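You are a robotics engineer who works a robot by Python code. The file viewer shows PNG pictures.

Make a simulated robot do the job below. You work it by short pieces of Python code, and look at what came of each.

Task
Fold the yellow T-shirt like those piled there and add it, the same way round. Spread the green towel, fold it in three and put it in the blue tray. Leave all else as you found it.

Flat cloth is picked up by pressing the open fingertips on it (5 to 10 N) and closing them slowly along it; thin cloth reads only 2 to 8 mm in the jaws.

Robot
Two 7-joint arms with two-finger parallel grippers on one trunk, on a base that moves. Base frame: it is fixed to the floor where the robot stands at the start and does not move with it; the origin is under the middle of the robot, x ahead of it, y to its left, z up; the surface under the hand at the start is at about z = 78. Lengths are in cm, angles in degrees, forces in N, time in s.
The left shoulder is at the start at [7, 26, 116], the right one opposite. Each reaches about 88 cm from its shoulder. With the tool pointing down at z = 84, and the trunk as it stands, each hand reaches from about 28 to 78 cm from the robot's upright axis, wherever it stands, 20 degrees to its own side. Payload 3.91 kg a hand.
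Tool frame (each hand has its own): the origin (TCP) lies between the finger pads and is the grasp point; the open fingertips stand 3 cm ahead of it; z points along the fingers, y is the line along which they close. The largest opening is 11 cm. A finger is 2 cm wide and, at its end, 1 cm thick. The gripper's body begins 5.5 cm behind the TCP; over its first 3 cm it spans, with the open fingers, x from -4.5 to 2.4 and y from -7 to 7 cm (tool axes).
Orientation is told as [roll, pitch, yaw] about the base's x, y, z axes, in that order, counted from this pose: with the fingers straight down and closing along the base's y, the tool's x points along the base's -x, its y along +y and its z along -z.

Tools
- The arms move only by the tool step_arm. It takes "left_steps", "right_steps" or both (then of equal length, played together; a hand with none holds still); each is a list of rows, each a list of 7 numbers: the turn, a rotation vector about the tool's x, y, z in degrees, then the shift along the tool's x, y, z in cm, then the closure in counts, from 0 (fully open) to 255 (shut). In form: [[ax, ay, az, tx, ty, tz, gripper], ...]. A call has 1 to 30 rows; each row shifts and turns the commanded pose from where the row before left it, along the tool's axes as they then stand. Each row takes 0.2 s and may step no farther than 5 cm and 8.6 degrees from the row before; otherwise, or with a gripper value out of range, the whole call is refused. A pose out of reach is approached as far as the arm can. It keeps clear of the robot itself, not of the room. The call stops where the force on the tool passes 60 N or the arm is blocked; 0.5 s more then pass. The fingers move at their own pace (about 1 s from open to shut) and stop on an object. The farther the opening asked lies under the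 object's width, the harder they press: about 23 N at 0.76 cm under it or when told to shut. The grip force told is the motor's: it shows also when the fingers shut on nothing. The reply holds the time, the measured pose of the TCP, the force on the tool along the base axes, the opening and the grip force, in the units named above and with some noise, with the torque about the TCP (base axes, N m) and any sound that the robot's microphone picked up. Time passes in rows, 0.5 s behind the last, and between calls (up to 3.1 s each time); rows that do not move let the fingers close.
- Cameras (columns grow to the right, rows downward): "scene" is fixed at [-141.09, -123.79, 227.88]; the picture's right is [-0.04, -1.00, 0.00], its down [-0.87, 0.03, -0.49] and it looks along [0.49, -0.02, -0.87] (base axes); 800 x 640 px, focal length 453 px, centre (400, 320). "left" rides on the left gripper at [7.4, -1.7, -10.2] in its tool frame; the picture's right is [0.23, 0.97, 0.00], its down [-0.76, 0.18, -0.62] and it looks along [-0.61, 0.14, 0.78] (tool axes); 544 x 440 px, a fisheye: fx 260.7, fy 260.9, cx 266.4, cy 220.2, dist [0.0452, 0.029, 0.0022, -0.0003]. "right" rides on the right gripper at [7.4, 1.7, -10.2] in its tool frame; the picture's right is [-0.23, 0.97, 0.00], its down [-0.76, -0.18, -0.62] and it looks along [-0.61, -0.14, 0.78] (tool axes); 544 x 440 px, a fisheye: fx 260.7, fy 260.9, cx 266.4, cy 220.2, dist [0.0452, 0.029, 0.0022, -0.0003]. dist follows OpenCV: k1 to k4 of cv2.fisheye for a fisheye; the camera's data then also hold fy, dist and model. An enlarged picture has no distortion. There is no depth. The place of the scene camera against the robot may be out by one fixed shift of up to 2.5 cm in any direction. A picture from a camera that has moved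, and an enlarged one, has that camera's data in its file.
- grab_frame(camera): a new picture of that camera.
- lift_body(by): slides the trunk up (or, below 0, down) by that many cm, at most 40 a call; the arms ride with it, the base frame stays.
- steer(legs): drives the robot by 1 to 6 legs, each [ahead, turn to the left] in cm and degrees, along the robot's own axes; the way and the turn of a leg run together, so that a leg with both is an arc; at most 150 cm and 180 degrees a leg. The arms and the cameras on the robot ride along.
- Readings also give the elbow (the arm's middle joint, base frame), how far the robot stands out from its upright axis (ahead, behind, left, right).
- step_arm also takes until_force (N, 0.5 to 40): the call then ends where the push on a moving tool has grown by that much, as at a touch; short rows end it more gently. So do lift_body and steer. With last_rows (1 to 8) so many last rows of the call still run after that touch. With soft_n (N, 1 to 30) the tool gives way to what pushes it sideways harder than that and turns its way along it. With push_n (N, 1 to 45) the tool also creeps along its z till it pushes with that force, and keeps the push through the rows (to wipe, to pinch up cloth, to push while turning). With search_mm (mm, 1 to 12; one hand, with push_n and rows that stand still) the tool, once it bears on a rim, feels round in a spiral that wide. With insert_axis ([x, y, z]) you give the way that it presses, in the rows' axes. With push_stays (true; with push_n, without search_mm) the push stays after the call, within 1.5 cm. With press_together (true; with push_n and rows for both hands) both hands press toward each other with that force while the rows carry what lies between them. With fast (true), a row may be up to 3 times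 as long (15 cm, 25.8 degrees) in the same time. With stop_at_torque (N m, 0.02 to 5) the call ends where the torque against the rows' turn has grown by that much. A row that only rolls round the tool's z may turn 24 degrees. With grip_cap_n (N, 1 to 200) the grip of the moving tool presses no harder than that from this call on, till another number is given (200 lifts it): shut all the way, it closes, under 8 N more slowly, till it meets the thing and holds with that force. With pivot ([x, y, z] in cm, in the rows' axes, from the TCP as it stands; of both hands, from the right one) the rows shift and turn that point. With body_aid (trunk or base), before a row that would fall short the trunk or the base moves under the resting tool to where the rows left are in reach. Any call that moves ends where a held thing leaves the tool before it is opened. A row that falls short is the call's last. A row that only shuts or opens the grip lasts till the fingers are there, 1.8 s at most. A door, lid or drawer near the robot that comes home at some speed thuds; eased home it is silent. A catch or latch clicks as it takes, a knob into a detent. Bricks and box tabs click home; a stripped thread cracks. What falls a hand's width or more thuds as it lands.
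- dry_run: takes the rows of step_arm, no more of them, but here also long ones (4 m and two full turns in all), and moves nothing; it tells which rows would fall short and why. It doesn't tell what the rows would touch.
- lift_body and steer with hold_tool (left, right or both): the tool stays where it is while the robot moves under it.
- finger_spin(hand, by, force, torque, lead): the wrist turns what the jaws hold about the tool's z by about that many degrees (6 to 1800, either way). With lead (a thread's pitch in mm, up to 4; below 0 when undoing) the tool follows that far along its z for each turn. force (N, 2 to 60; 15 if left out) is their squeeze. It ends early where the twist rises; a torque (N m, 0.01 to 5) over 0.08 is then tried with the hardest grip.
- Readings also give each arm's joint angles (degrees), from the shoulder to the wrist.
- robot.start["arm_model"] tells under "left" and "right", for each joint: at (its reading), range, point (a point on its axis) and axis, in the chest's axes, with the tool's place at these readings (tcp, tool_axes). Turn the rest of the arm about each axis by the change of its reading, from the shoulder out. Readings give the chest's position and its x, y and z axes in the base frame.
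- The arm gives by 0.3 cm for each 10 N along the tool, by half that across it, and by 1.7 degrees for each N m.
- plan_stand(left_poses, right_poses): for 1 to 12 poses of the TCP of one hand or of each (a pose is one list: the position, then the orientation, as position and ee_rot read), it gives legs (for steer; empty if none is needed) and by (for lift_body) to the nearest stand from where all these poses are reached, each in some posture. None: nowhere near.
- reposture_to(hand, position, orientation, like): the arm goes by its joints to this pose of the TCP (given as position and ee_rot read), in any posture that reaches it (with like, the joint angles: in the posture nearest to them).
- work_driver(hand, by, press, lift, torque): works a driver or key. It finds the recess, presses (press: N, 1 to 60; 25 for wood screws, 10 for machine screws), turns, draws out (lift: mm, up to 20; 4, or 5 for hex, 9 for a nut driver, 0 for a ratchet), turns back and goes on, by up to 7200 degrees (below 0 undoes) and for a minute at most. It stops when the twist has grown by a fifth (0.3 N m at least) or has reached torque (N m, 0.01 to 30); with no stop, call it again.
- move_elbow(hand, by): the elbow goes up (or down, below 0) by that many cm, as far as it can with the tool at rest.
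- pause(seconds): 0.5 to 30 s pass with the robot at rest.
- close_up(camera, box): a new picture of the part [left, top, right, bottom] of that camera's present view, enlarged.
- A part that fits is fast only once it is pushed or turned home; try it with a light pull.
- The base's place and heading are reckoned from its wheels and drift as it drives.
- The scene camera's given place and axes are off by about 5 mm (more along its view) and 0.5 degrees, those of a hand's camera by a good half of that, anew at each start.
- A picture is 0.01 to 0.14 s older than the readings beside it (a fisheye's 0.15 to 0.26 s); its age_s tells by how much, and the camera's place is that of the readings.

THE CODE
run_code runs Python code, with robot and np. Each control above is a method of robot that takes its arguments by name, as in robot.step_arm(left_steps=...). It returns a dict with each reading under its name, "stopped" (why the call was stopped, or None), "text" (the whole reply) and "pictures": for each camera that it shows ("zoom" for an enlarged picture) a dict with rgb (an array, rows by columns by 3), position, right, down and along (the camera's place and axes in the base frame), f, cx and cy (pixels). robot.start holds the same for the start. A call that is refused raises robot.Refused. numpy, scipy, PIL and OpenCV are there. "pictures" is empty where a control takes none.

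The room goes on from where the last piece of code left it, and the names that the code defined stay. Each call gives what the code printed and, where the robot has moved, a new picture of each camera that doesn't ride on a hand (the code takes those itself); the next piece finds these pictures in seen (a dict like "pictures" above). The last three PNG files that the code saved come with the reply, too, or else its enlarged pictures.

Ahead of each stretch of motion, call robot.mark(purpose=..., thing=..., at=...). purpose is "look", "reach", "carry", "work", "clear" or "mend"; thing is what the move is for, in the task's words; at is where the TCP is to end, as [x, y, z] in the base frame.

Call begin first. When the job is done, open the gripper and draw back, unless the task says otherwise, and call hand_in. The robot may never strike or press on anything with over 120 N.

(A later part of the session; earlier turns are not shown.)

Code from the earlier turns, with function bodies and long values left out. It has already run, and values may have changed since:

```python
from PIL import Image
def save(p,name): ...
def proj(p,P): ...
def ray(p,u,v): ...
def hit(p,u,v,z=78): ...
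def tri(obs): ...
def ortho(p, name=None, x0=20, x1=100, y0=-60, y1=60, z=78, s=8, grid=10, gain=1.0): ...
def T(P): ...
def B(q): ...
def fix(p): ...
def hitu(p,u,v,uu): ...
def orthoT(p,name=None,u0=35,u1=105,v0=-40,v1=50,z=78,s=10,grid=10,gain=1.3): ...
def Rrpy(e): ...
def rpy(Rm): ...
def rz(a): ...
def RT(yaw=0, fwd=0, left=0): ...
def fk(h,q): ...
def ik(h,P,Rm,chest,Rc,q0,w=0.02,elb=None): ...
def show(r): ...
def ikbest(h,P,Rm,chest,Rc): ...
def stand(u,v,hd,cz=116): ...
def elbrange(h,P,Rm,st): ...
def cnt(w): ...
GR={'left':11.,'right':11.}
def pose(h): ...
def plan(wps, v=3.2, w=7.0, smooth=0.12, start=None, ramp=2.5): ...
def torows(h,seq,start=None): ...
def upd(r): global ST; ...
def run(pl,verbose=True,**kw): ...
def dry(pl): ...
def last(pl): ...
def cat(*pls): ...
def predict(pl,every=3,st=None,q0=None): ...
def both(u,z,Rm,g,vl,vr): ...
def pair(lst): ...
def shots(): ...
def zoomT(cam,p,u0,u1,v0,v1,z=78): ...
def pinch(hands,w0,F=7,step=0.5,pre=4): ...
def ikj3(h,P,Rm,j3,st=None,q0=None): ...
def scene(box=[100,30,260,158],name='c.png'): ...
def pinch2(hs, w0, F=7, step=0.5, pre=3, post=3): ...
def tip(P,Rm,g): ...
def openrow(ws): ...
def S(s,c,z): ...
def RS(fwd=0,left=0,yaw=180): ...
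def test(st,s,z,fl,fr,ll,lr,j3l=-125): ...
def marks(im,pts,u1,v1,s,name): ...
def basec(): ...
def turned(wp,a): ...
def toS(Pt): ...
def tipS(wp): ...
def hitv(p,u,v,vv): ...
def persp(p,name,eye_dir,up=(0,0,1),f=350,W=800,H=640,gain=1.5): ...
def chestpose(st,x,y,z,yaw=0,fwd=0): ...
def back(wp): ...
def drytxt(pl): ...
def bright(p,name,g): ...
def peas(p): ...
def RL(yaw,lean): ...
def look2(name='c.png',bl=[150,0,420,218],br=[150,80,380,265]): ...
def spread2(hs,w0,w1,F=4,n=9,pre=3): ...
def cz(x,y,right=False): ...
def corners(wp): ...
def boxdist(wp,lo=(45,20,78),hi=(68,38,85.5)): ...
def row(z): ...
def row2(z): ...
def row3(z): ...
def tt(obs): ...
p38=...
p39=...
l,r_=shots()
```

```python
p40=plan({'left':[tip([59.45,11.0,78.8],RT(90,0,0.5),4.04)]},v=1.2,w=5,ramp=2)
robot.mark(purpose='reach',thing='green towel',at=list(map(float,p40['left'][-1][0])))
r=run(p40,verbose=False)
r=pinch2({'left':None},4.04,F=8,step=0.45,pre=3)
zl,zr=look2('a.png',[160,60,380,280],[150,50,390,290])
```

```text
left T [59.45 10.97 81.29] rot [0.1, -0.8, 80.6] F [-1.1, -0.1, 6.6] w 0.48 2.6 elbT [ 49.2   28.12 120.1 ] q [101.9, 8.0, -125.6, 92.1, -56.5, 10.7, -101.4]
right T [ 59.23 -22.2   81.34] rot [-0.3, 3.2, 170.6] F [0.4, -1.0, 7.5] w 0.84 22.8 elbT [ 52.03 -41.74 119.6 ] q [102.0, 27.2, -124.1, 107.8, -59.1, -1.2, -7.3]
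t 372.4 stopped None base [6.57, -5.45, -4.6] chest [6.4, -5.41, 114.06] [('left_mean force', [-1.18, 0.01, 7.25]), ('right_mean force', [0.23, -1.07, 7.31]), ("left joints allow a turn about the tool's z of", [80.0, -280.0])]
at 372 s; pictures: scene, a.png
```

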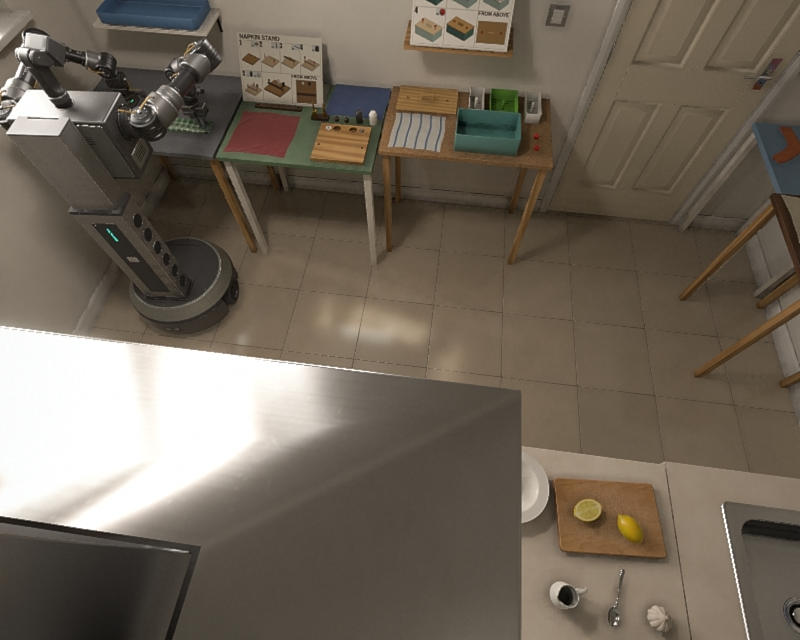

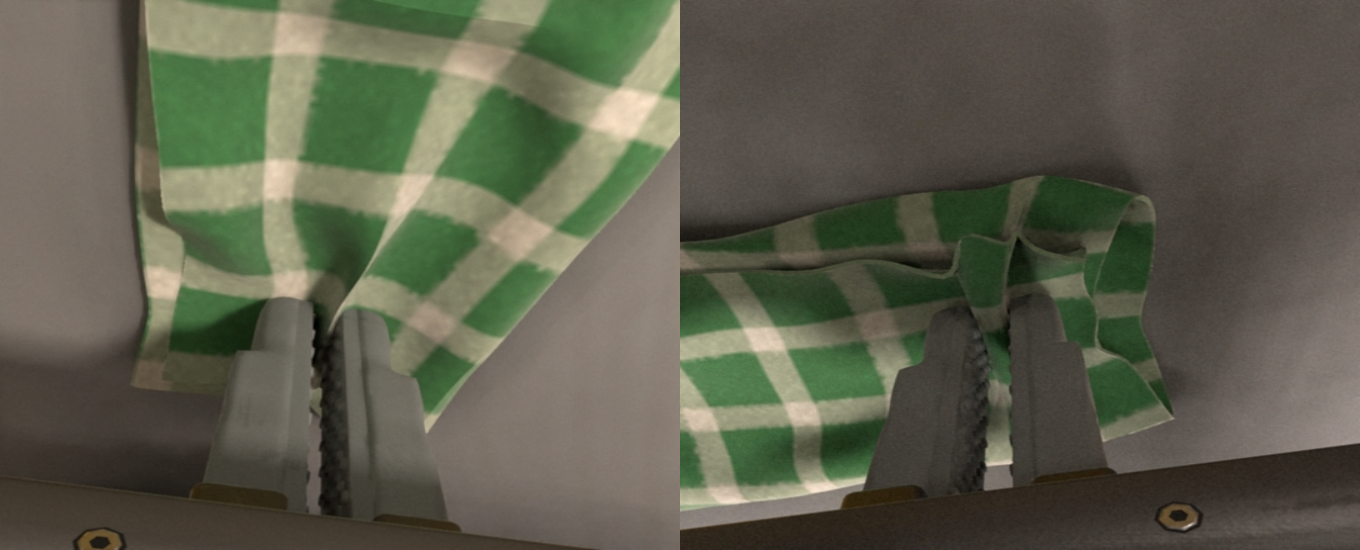

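```python
robot.mark(purpose='mend',thing='green towel',at=list(map(float,B([59.4,11.2,81.1]))))
p41=plan({'left':[tip([59.45,11.0,79.0],RT(90,0,0.5),2.4),tip([59.4,11.1,81.3],RT(90,0,0.5),5.5),tip([59.4,11.2,81.0],RT(90,0,0.5),10.6)]},v=1.0,w=5,ramp=1.5,smooth=0.2)
r=run(p41)
l,r_=shots()
zl=robot.close_up(camera='left',box=[100,0,460,300])['pictures']['zoom'];bright(zl,'a.png',1.4)
orthoT(l,'b.png',50,68,0,18,78.8,s=30,grid=2);
```

```text
left T [59.42 11.3  83.67] rot [-0.1, -0.2, 80.7] F [0.3, -0.1, -0.2] w 10.62 0.2 elbT [ 48.65  29.04 121.8 ] q [104.5, 9.6, -124.3, 94.4, -57.5, 11.8, -100.9]
right T [ 59.26 -22.2   81.33] rot [-0.2, 3.0, 170.6] F [-0.8, -1.3, 7.8] w 0.85 23.0 elbT [ 52.03 -41.74 119.6 ] q [102.0, 27.2, -124.1, 107.8, -59.1, -1.1, -7.3]
t 374.6 stopped None base [6.57, -5.45, -4.6] chest [6.47, -5.4, 114.05] [("left joints allow a turn about the tool's z of", [80.0, -280.0])]
at 375 s; pictures: scene, a.png, b.png
```

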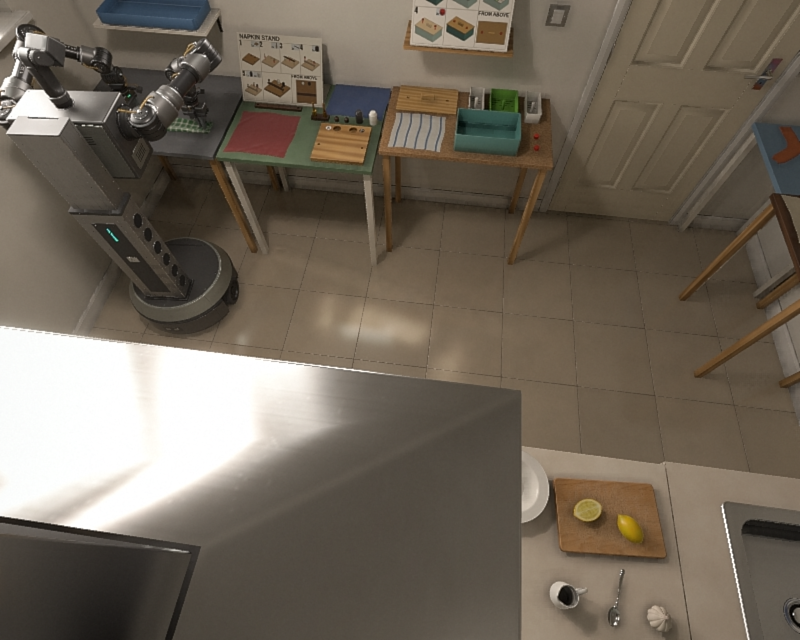

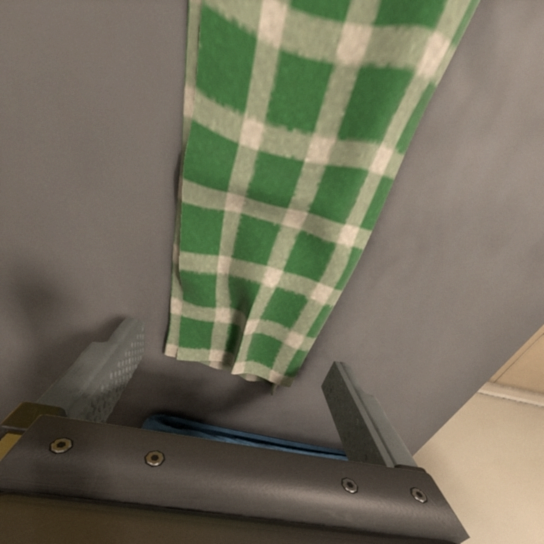

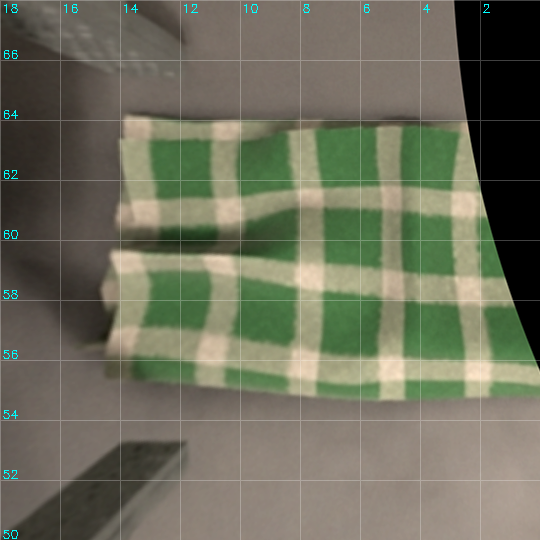

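```python
p42=plan({'left':[tip([59.6,11.7,78.3],RT(90,0,0),10.6)]},v=1.0,w=5,ramp=2)
r=run(p42,verbose=False)
ws=[10.6]+list(np.linspace(10.6,4.6,9)[1:])
r=upd(robot.step_arm(left_steps=[[0,0,0,0,0,0,cnt(w)] for w in ws],push_n=2.5));show(r);GR['left']=4.6
zl=robot.close_up(camera='left',box=[130,0,430,290])['pictures']['zoom'];bright(zl,'a.png',1.4)
```

```text
left T [59.58 11.63 80.97] rot [0.1, -0.1, 80.7] F [-0.5, -0.1, 2.7] w 4.48 0.0 elbT [ 49.06  29.01 119.8 ] q [101.5, 9.4, -125.5, 92.3, -56.1, 10.1, -102.4]
right T [ 59.25 -22.2   81.33] rot [-0.2, 3.1, 170.6] F [-0.4, -1.1, 8.0] w 0.85 23.0 elbT [ 52.03 -41.74 119.6 ] q [102.0, 27.2, -124.1, 107.8, -59.1, -1.1, -7.3]
t 379.3 stopped None base [6.57, -5.45, -4.6] chest [6.44, -5.4, 114.05] [('left_mean force', [0.25, 0.08, 1.59]), ('right_mean force', [-0.62, -1.14, 8.04]), ("left joints allow a turn about the tool's z of", [80.0, -280.0])]
at 379 s; pictures: scene, a.png
```

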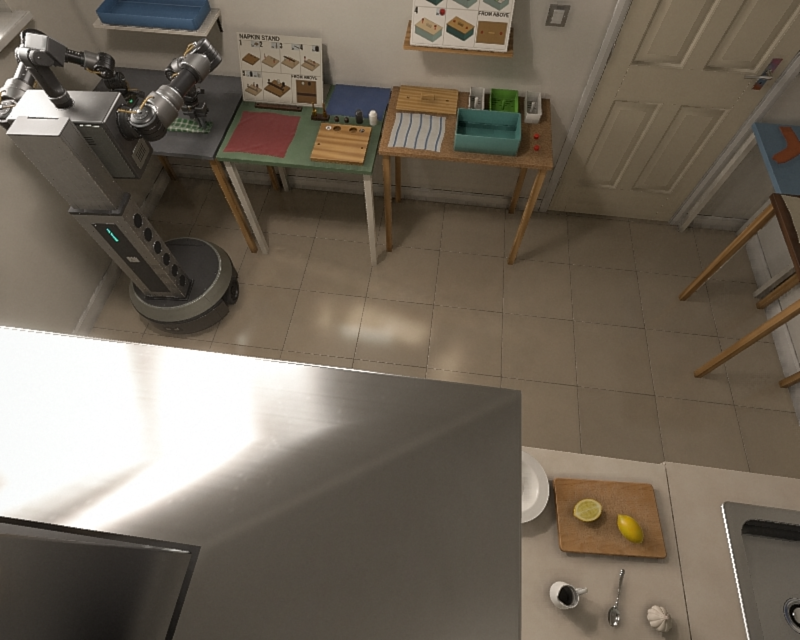

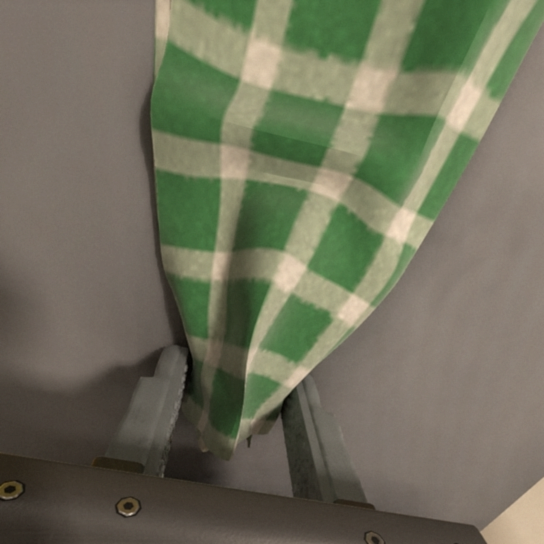

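```python
ws=[3.8,3.0,2.2,1.4,0,0,0]
r=upd(robot.step_arm(left_steps=[[0,0,0,0,0,0,cnt(w)] for w in ws]));show(r);GR['left']=0
zl,zr=look2('a.png',[150,30,400,280],[150,50,390,290])
```

```text
left T [59.61 11.68 80.98] rot [0.1, -0.1, 80.7] F [0.1, -0.2, 2.3] w 0.66 18.1 elbT [ 49.06  29.01 119.8 ] q [101.5, 9.4, -125.5, 92.3, -56.2, 10.1, -102.4]
right T [ 59.25 -22.2   81.33] rot [-0.2, 3.1, 170.6] F [-0.5, -1.2, 7.9] w 0.85 22.9 elbT [ 52.03 -41.74 119.6 ] q [102.0, 27.2, -124.1, 107.8, -59.1, -1.1, -7.3]
t 381.8 stopped None base [6.57, -5.45, -4.6] chest [6.45, -5.4, 114.05] [('left_mean force', [0.29, -0.06, 2.67]), ('right_mean force', [-0.5, -1.1, 7.92]), ("left joints allow a turn about the tool's z of", [80.0, -280.0])]
at 382 s; pictures: scene, a.png
```

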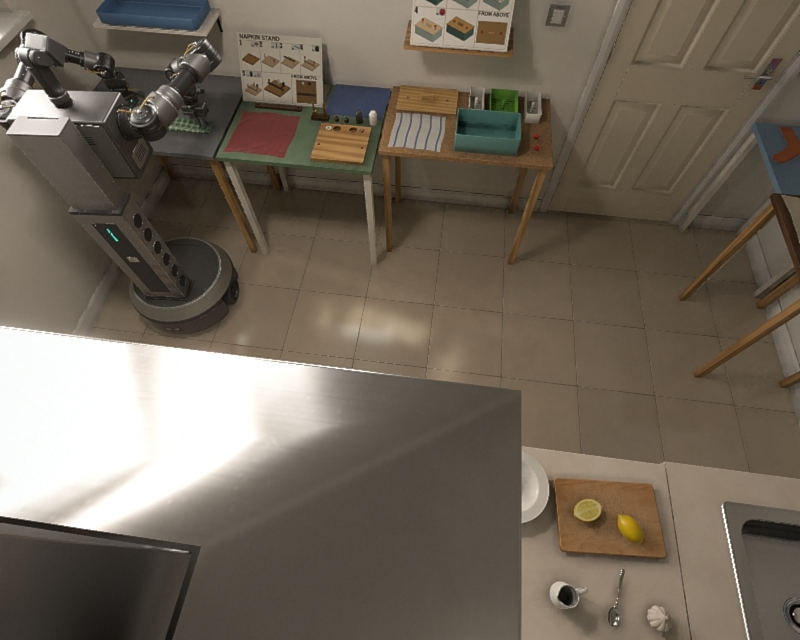

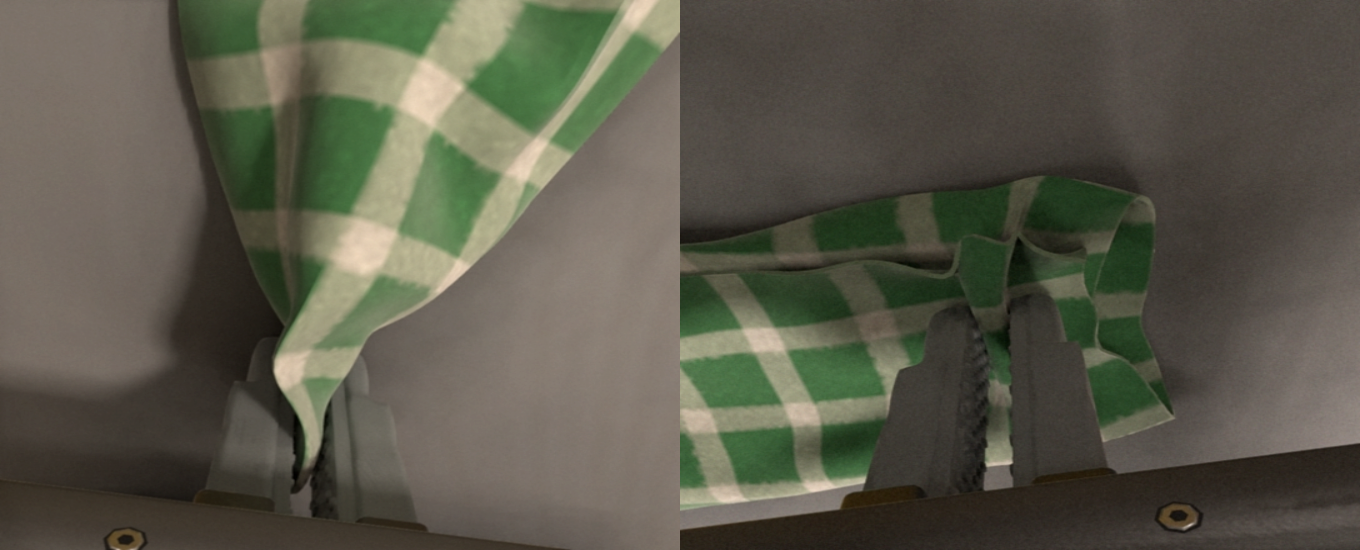

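```python
p43=plan({'left':[tip([59.6,11.3,82],RT(90,0,0),0),tip([59.6,10.4,89],RT(90,2,0),0)],
          'right':[tip([59.5,-21.9,82],RT(180,3),0),tip([59.6,-21.0,89],RT(180,4),0)]},v=1.6,w=5,ramp=3,smooth=0.3)
robot.mark(purpose='carry',thing='green towel',at=list(map(float,B([91.3,17.5,115.5]))))
r=run(p43)
l,r_=shots()
zl,zr=look2('a.png',[150,0,430,280],[130,20,410,300])
q=scene([150,85,230,149],'b.png');bright(q,'b.png',1.5)
```

```text
left T [59.61 10.33 91.85] rot [-1.6, -0.3, 80.7] F [0.5, 0.1, -0.4] w 0.66 18.2 elbT [ 47.    29.18 127.3 ] q [112.9, 10.3, -119.4, 97.5, -62.4, 17.6, -98.8]
right T [ 59.42 -20.93  91.66] rot [-0.1, 3.7, 170.7] F [0.1, -0.4, -0.2] w 0.82 22.7 elbT [ 50.12 -41.75 126.9 ] q [114.0, 27.1, -119.5, 112.1, -65.2, 9.4, -2.9]
t 384.1 stopped None base [6.57, -5.45, -4.6] chest [6.56, -5.43, 114.03] [("left joints allow a turn about the tool's z of", [80.0, -270.0]), ("right joints allow a turn about the tool's z of", [170.0, -170.0])]
at 384 s; pictures: scene, a.png, b.png
```

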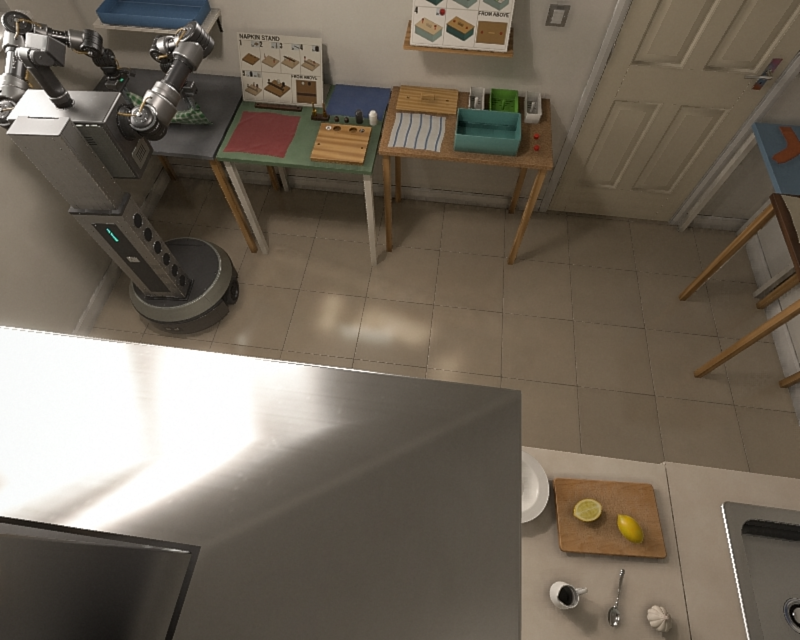

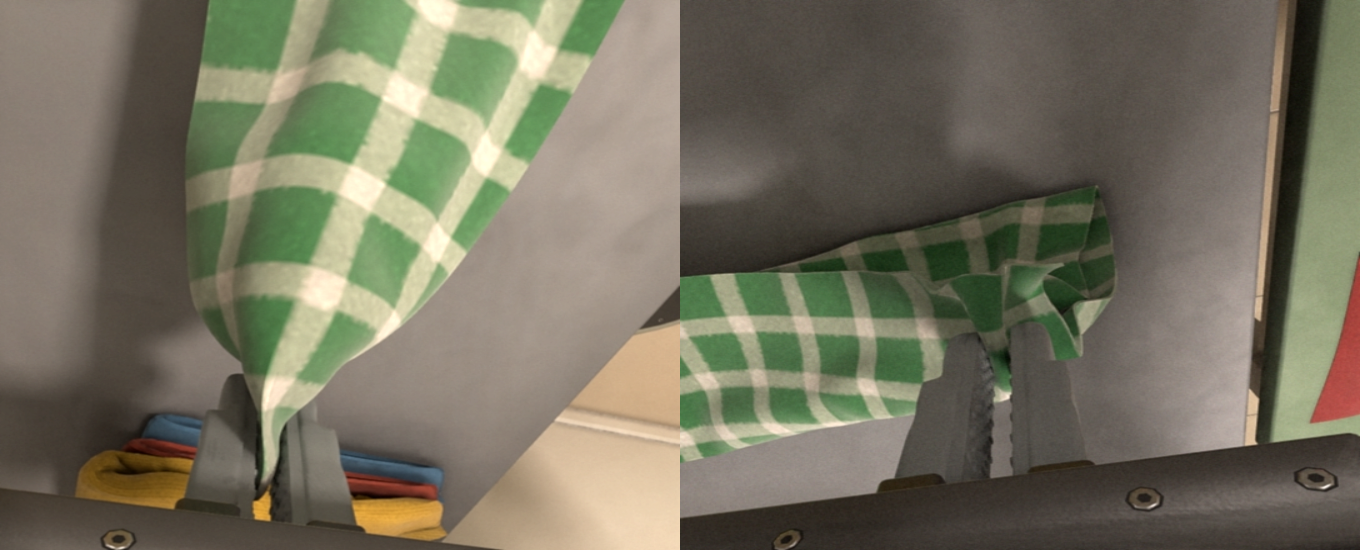

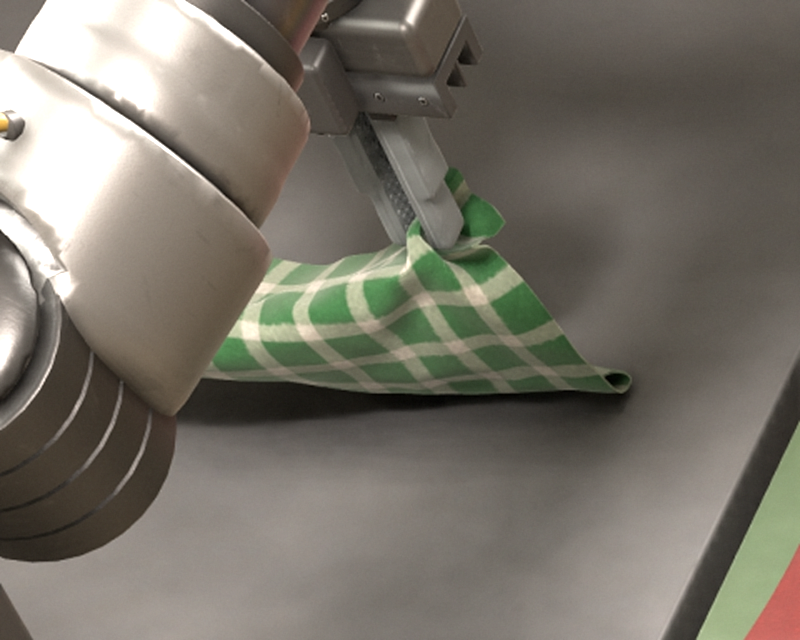

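```python
print(zr['rgb'].shape)
print(tt([(zr,*cz(1098,186,True)),(q,620,374)]),tt([(zr,*cz(1108,298,True)),(q,495,252)]))
for x,y in [(1098,186),(900,232),(780,270)]: print([np.round(T(hit(zr,*cz(x,y,True),z)),1).tolist() for z in (78.6,80,82)])
```

```text
(544, 544, 3)
(array([ 63.1, -25.6,  78.9]), [0.17, 0.17]) (array([ 60.2, -24.1,  87.7]), [0.19, 0.19])
[[63.0, -25.5, 78.6], [63.1, -25.3, 80.0], [63.4, -25.1, 82.0]]
[[62.7, -16.4, 78.6], [62.9, -16.7, 80.0], [63.2, -17.3, 82.0]]
[[62.0, -9.9, 78.6], [62.2, -10.6, 80.0], [62.6, -11.7, 82.0]]
at 384 s; pictures: none, as the robot has not moved
```

```python
p44=plan({'left':[tip([59.5,11.2,83],RT(90,0,0),0),tip([59.5,11.7,78.4],RT(90,0,0),0)],
          'right':[tip([58.0,-21.8,83.5],RT(180,3),0),tip([58.8,-22.2,78.9],RT(180,3),0)]},v=1.3,w=5,ramp=2.5,smooth=0.3)
robot.mark(purpose='mend',thing='green towel',at=list(map(float,p44['right'][-1][0])))
r=run(p44)
zl,zr=look2('a.png',[150,0,430,280],[130,20,410,300])
q=scene([170,100,230,148],'b.png');bright(q,'b.png',1.5)
```

```text
left T [59.52 11.72 81.37] rot [-0.4, 0.3, 80.6] F [0.3, -0.2, 0.2] w 0.66 18.3 elbT [ 48.88  29.49 120.1 ] q [101.8, 10.1, -124.9, 93.6, -56.2, 9.3, -102.0]
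right T [ 58.74 -22.2   81.81] rot [0.0, 3.2, 170.7] F [0.1, -0.1, 0.3] w 0.82 23.0 elbT [ 51.88 -42.07 119.7 ] q [102.1, 27.7, -122.9, 109.5, -60.6, -1.9, -6.2]
t 386.5 stopped None base [6.57, -5.45, -4.6] chest [6.58, -5.41, 114.12] [("left joints allow a turn about the tool's z of", [80.0, -280.0]), ("right joints allow a turn about the tool's z of", [180.0, -170.0])]
at 387 s; pictures: scene, a.png, b.png
```

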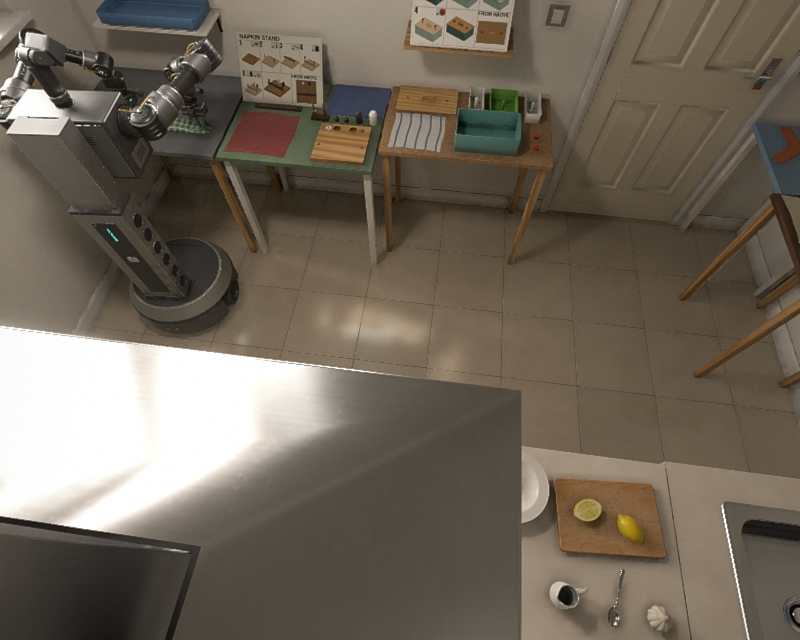

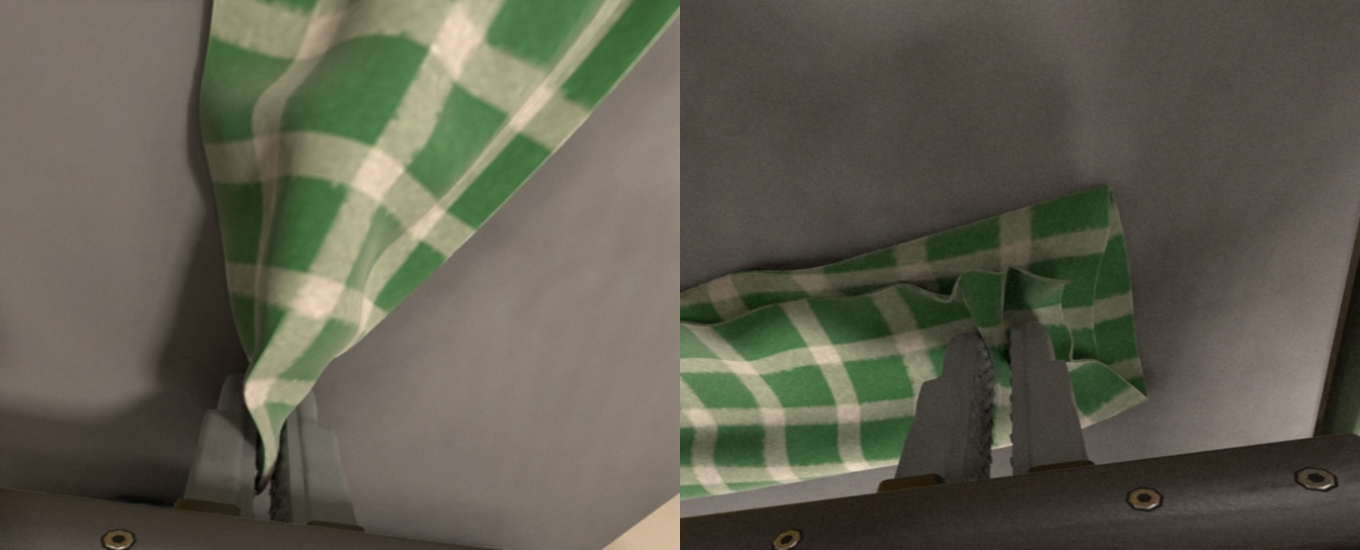

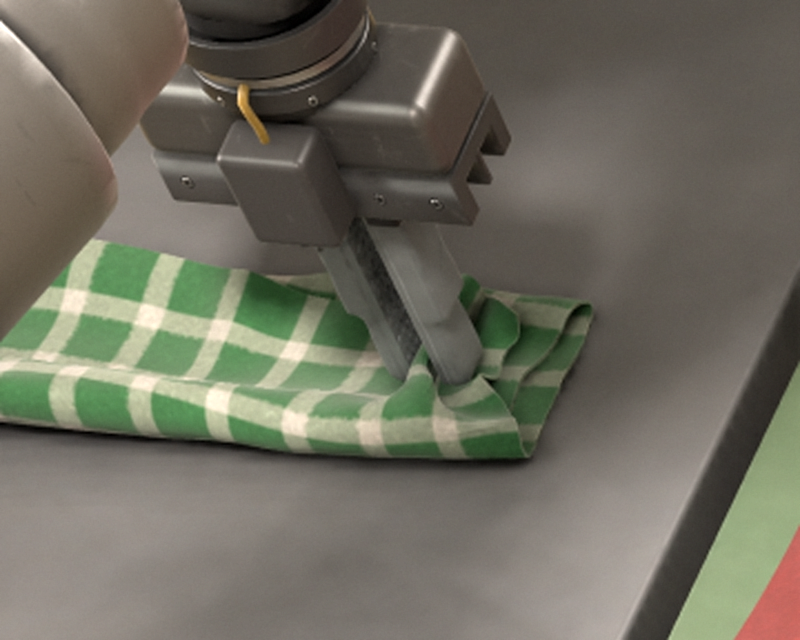

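```python
robot.mark(purpose='mend',thing='green towel',at=list(map(float,B([59.2,-25.3,81.1]))))
r=spread2({'right':[0,-1,0]},0.0,{'right':4.1},F=4,n=7,pre=2)
p45=plan({'right':[tip([58.9,-24.2,82.0],RT(172,3),4.1),tip([59.0,-24.8,83.0],RT(100,0),9.5),tip([59.1,-25.2,82.0],RT(90,0),10.6)]},v=1.6,w=8,ramp=2,smooth=0.25)
r=run(p45)
l,r_=shots()
zr=robot.close_up(camera='right',box=[120,50,420,300])['pictures']['zoom'];bright(zr,'a.png',1.8)
q=scene([160,100,230,156],'b.png');bright(q,'b.png',1.5)
orthoT(r_,'c.png',50,68,-32,-14,78.8,s=30,grid=2,gain=1.8);
```

```text
left T [59.5  11.7  81.42] rot [-0.5, 0.3, 80.6] F [0.2, -0.1, 0.3] w 0.66 18.5 elbT [ 48.88  29.49 120.1 ] q [101.9, 10.2, -124.9, 93.7, -56.3, 9.2, -102.0]
right T [ 58.76 -24.31  81.48] rot [-0.1, 3.2, 170.7] F [0.1, -0.2, 0.2] w 4.14 0.0 elbT [ 51.27 -43.89 119.5 ] q [102.0, 30.7, -123.6, 110.0, -60.3, -2.4, -8.9]
t 388.7 stopped None base [6.57, -5.45, -4.6] chest [6.56, -5.43, 114.12] [("right joints allow a turn about the tool's z of", [180.0, -160.0])]
left T [59.51 11.69 81.41] rot [-0.5, 0.3, 80.6] F [0.1, 0.0, -0.2] w 0.66 18.1 elbT [ 48.88  29.49 120.1 ] q [101.9, 10.1, -124.9, 93.6, -56.3, 9.3, -102.0]
right T [ 59.09 -25.12  85.01] rot [0.1, 0.3, 80.6] F [0.1, 0.0, 0.5] w 10.64 0.1 elbT [ 50.51 -45.44 119.7 ] q [101.9, 33.5, -115.0, 108.3, -69.8, 3.8, 78.1]
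t 392.0 stopped None base [6.57, -5.45, -4.6] chest [6.55, -5.42, 114.11] [("right joints allow a turn about the tool's z of", [90.0, -250.0])]
at 392 s; pictures: scene, a.png, b.png, c.png
```

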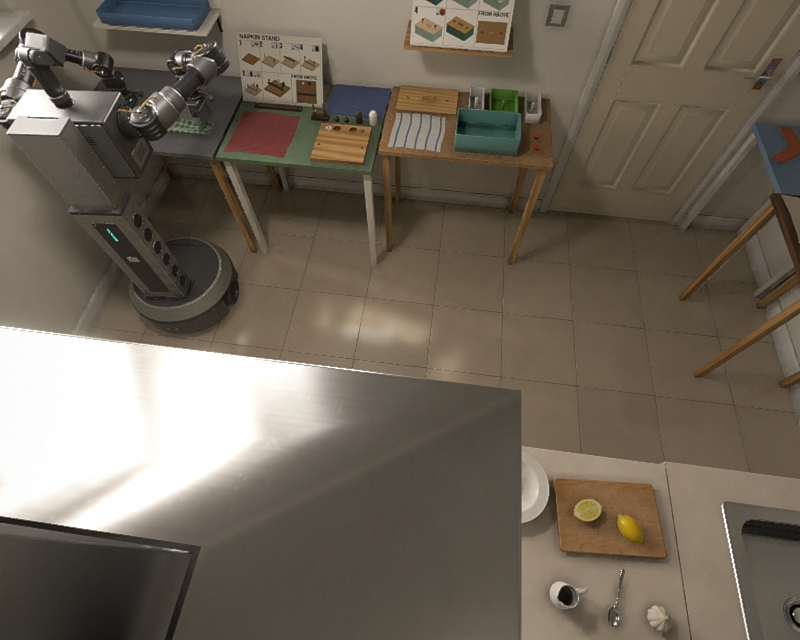

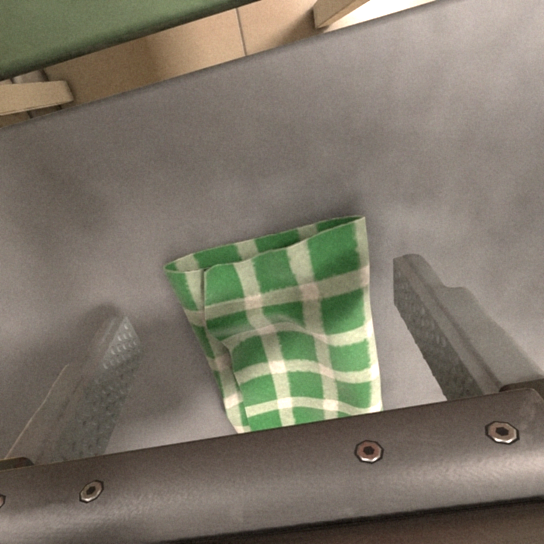

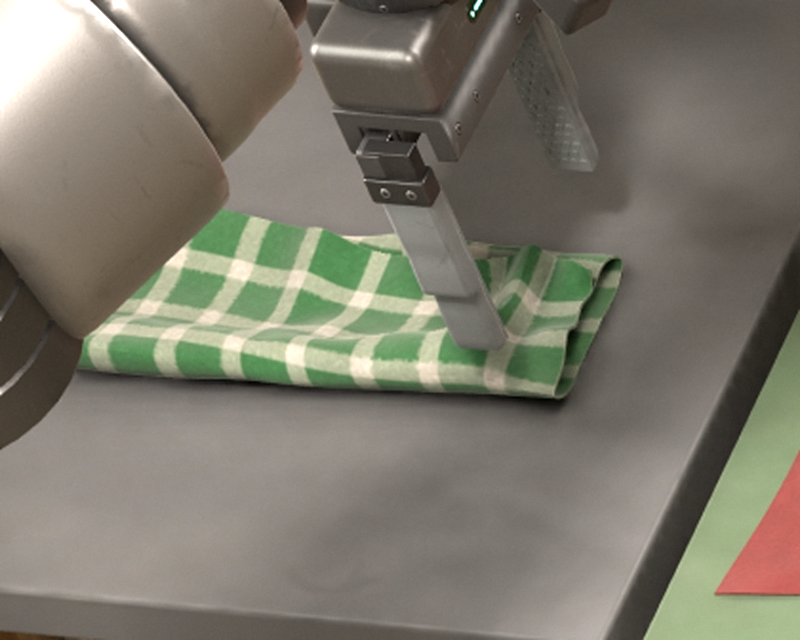

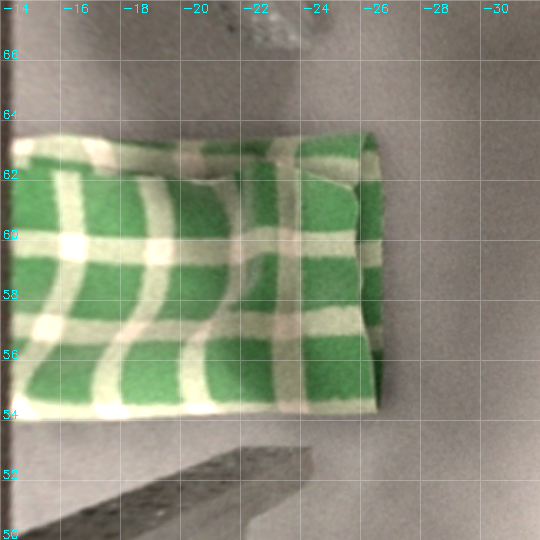

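```python
p46=plan({'right':[tip([58.85,-24.4,80.8],RT(90,0),10.7),tip([58.85,-24.3,78.3],RT(90,0),10.7)]},v=1.2,w=5,ramp=2,smooth=0.2)
robot.mark(purpose='reach',thing='green towel',at=list(map(float,p46['right'][-1][0])))
r=run(p46,verbose=False)
ws=[10.7]+list(np.linspace(10.7,4.6,9)[1:])
r=upd(robot.step_arm(right_steps=[[0,0,0,0,0,0,cnt(w)] for w in ws],push_n=2.5));show(r);GR['right']=4.6
zr=robot.close_up(camera='right',box=[150,70,390,290])['pictures']['zoom'];bright(zr,'a.png',1.8)
q=scene([160,100,230,156],'b.png');bright(q,'b.png',1.5)
```

```text
left T [59.51 11.7  81.4 ] rot [-0.5, 0.3, 80.6] F [0.1, -0.1, -0.2] w 0.66 18.5 elbT [ 48.88  29.49 120.1 ] q [101.8, 10.1, -124.9, 93.6, -56.3, 9.3, -102.0]
right T [ 58.85 -24.33  81.01] rot [0.0, 0.0, 80.7] F [-0.5, 0.0, 1.6] w 4.48 0.1 elbT [ 51.28 -44.6  116.8 ] q [96.8, 32.2, -115.6, 106.2, -67.3, -0.4, 77.3]
t 397.3 stopped None base [6.57, -5.45, -4.6] chest [6.55, -5.42, 114.11] [('left_mean force', [0.01, -0.08, -0.08]), ('right_mean force', [0.07, -0.33, 1.74]), ("right joints allow a turn about the tool's z of", [90.0, -250.0])]
at 397 s; pictures: scene, a.png, b.png
```

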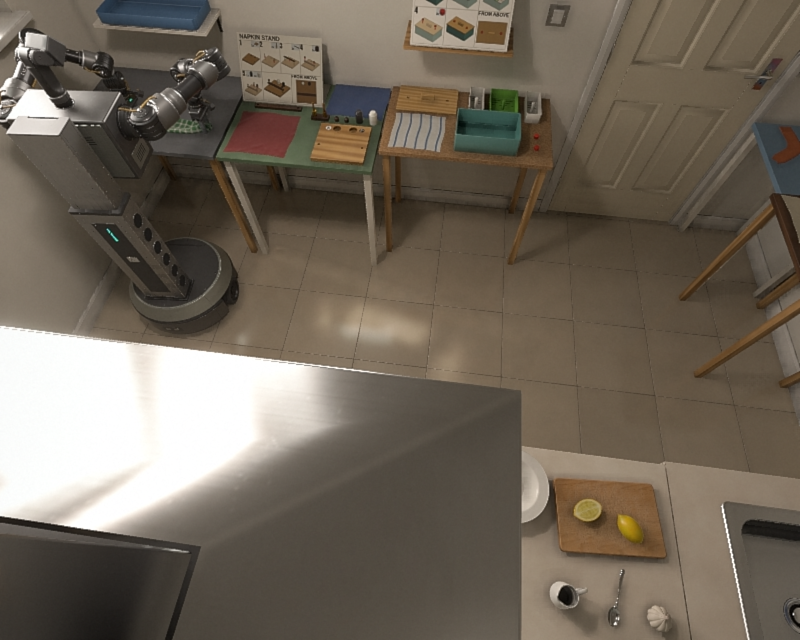

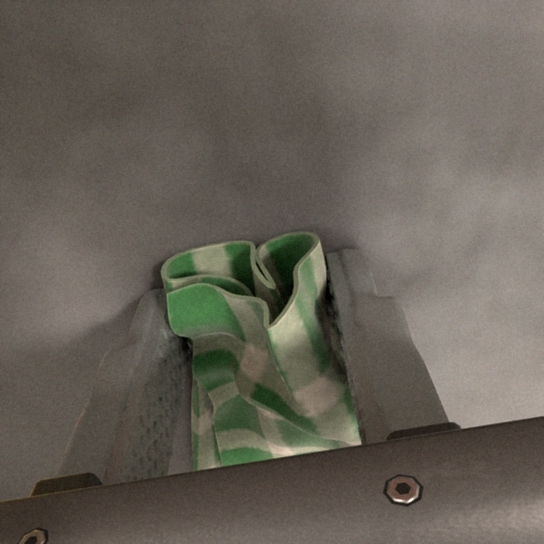

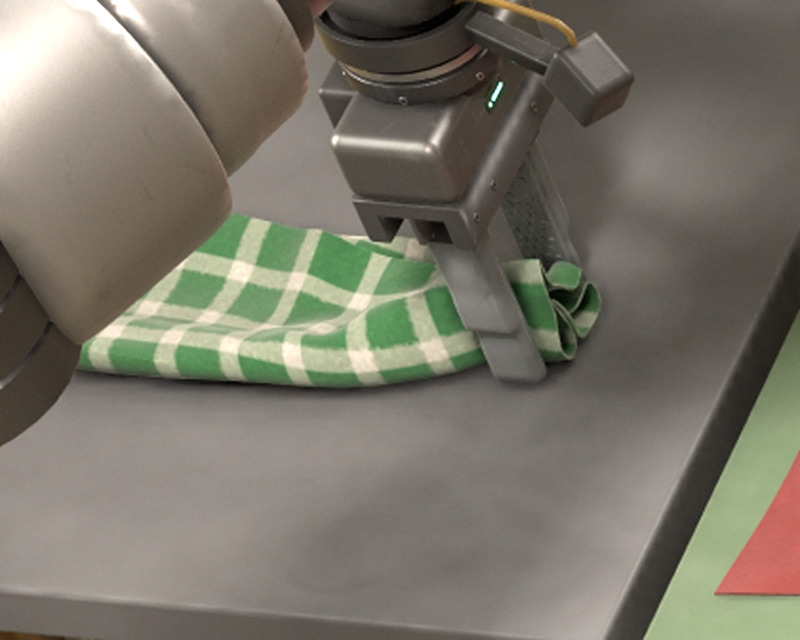

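```python
ws=[3.8,3.0,2.2,1.4,0,0,0]
r=upd(robot.step_arm(right_steps=[[0,0,0,0,0,0,cnt(w)] for w in ws]));show(r);GR['right']=0
zr0=robot.close_up(camera='right',box=[170,90,370,290])['pictures']['zoom'];bright(zr0,'c.png',1.8)
p47=plan({'left':[tip([59.6,11.3,82],RT(90,0,0),0),tip([60,10.4,87],RT(90,2,0),0),tip([60.3,10.4,93],RT(90,4,0),0)],
          'right':[tip([59.0,-24.0,82],RT(90,0),0),tip([59.8,-23.4,87],RT(90,2),0),tip([60.3,-23.4,93],RT(90,4),0)]},v=2.0,w=5,ramp=3,smooth=0.25)
robot.mark(purpose='carry',thing='green towel',at=list(map(float,B([91.6,17.6,115.5]))))
r=run(p47)
l,r_=shots()
zl,zr=look2('a.png',[150,0,430,280],[150,60,390,300])
q=scene([110,60,230,156],'b.png');bright(q,'b.png',1.5)
```

```text
left T [59.51 11.69 81.4 ] rot [-0.5, 0.3, 80.6] F [0.1, -0.2, 0.0] w 0.66 18.1 elbT [ 48.88  29.49 120.1 ] q [101.8, 10.1, -124.9, 93.6, -56.3, 9.3, -102.0]
right T [ 58.86 -24.33  81.02] rot [0.1, 0.0, 80.7] F [0.0, 0.0, 0.8] w 1.04 21.4 elbT [ 51.28 -44.6  116.7 ] q [96.8, 32.2, -115.5, 106.1, -67.4, -0.3, 77.3]
t 400.0 stopped None base [6.57, -5.45, -4.6] chest [6.56, -5.42, 114.11] [('left_mean force', [0.01, -0.16, -0.11]), ('right_mean force', [-0.15, -0.32, 0.87]), ("right joints allow a turn about the tool's z of", [90.0, -250.0])]
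left T [60.15 10.38 96.02] rot [-3.5, -0.2, 80.7] F [0.2, 0.2, 0.0] w 0.66 19.2 elbT [ 45.84  29.49 130.  ] q [117.1, 10.9, -117.6, 97.7, -64.2, 20.0, -99.0]
right T [ 60.01 -23.4   95.98] rot [-4.1, -0.1, 80.9] F [0.1, -0.2, 0.1] w 0.99 20.3 elbT [ 48.29 -44.28 128.8 ] q [118.1, 31.2, -116.9, 111.9, -69.8, 13.7, 82.8]
t 402.5 stopped None base [6.57, -5.45, -4.6] chest [6.57, -5.41, 114.1] [("left joints allow a turn about the tool's z of", [80.0, -270.0]), ("right joints allow a turn about the tool's z of", [90.0, -260.0])]
at 403 s; pictures: scene, c.png, a.png, b.png
```

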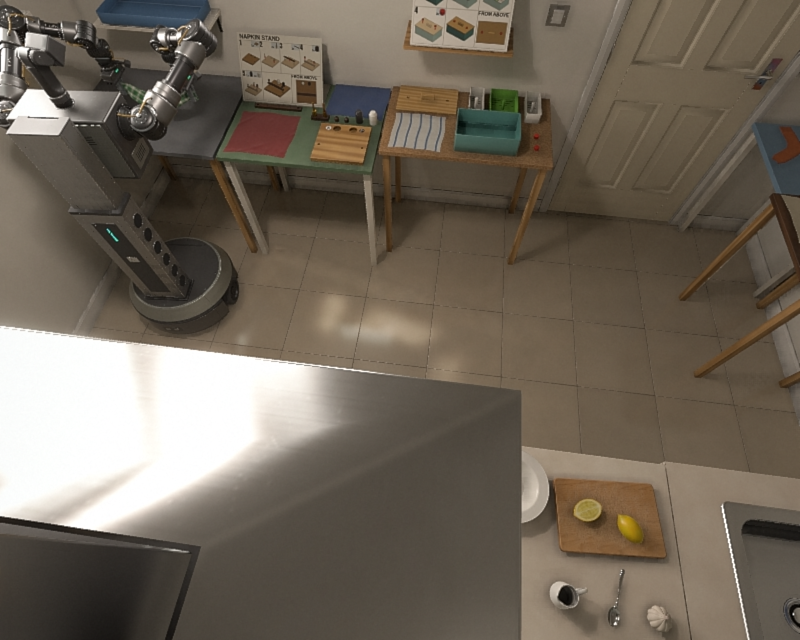

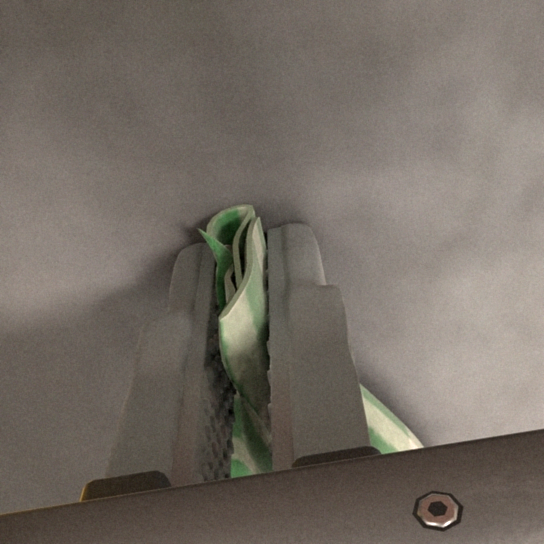

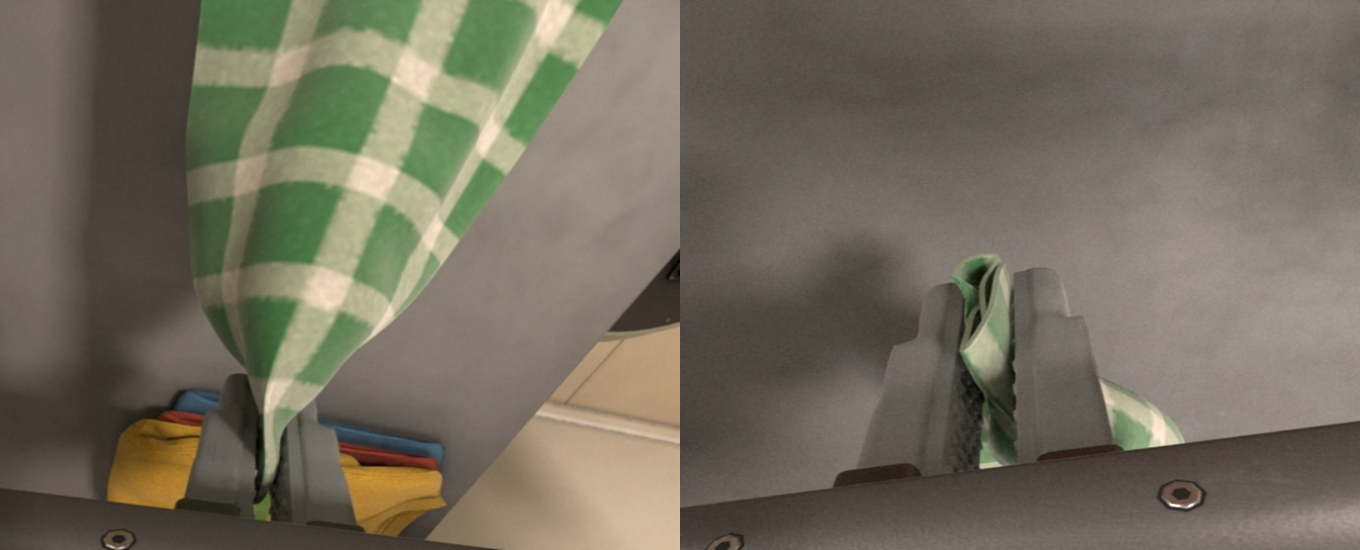

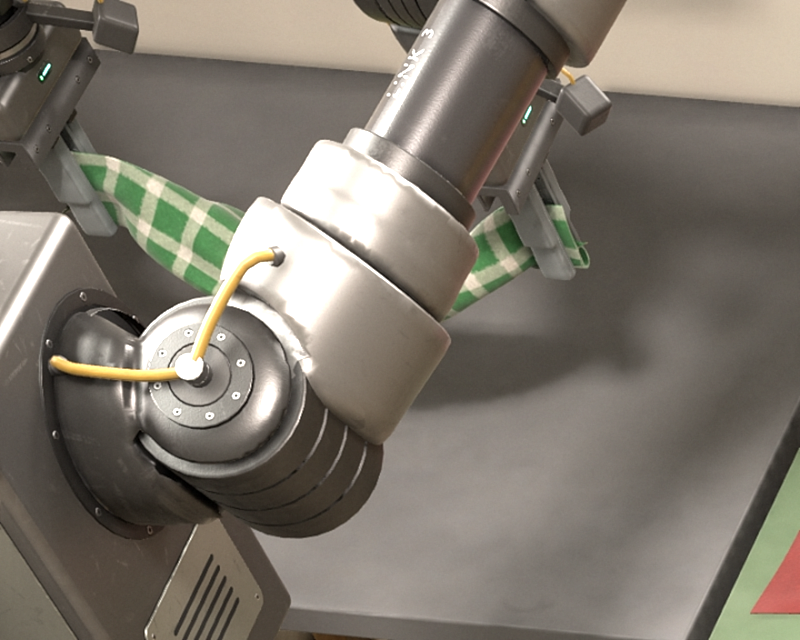

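```python
robot.mark(purpose='carry',thing='green towel',at=list(map(float,B([91.6,17.6,115.5]))))
r=upd(robot.lift_body(by=26));show(r)
p48=plan({'left':[tip([63,12.5,125.5],RT(90,5,0),0),tip([70.5,14.6,128],RT(90,6,0),0)],
          'right':[tip([63,-21.3,125.5],RT(90,5),0),tip([70.5,-19.2,128],RT(90,6),0)]},v=2.4,w=5,ramp=3,smooth=0.3)
r=run(p48)
l,r_=shots()
Image.fromarray(np.clip(np.hstack([l['rgb'],r_['rgb']])*1.3,0,255).astype(np.uint8)).save('a.png')
q=scene([90,0,230,80],'b.png');bright(q,'b.png',1.4)
```

```text
left T [ 60.2   10.35 121.88] rot [-3.9, -0.2, 80.7] F [0.6, 0.0, -0.3] w 0.66 19.0 elbT [ 45.85  29.4  156.1 ] q [117.3, 10.8, -118.1, 98.1, -63.6, 19.6, -98.6]
right T [ 60.07 -23.43 121.89] rot [-4.1, -0.1, 80.9] F [0.1, -0.3, 0.0] w 0.99 20.2 elbT [ 48.29 -44.28 154.8 ] q [118.0, 31.2, -117.0, 111.9, -69.7, 13.7, 82.8]
t 406.2 stopped None base [6.57, -5.45, -4.6] chest [6.6, -5.44, 140.1] []
left T [ 70.14  14.65 131.05] rot [-5.9, 0.2, 80.6] F [0.1, 0.1, -0.2] w 0.66 18.5 elbT [ 44.81  25.88 159.  ] q [122.7, 5.1, -127.0, 68.1, -67.0, 37.6, -122.9]
right T [ 70.14 -19.2  131.1 ] rot [-6.1, 0.0, 80.7] F [-0.2, -0.2, 0.1] w 0.99 20.6 elbT [ 48.5  -35.02 159.6 ] q [124.4, 16.2, -123.0, 80.5, -70.9, 30.5, 66.2]
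t 408.6 stopped None base [6.57, -5.45, -4.6] chest [6.56, -5.43, 140.07] [("left joints allow a turn about the tool's z of", [60.0, -300.0]), ("right joints allow a turn about the tool's z of", [110.0, -250.0])]
at 409 s; pictures: scene, a.png, b.png
```

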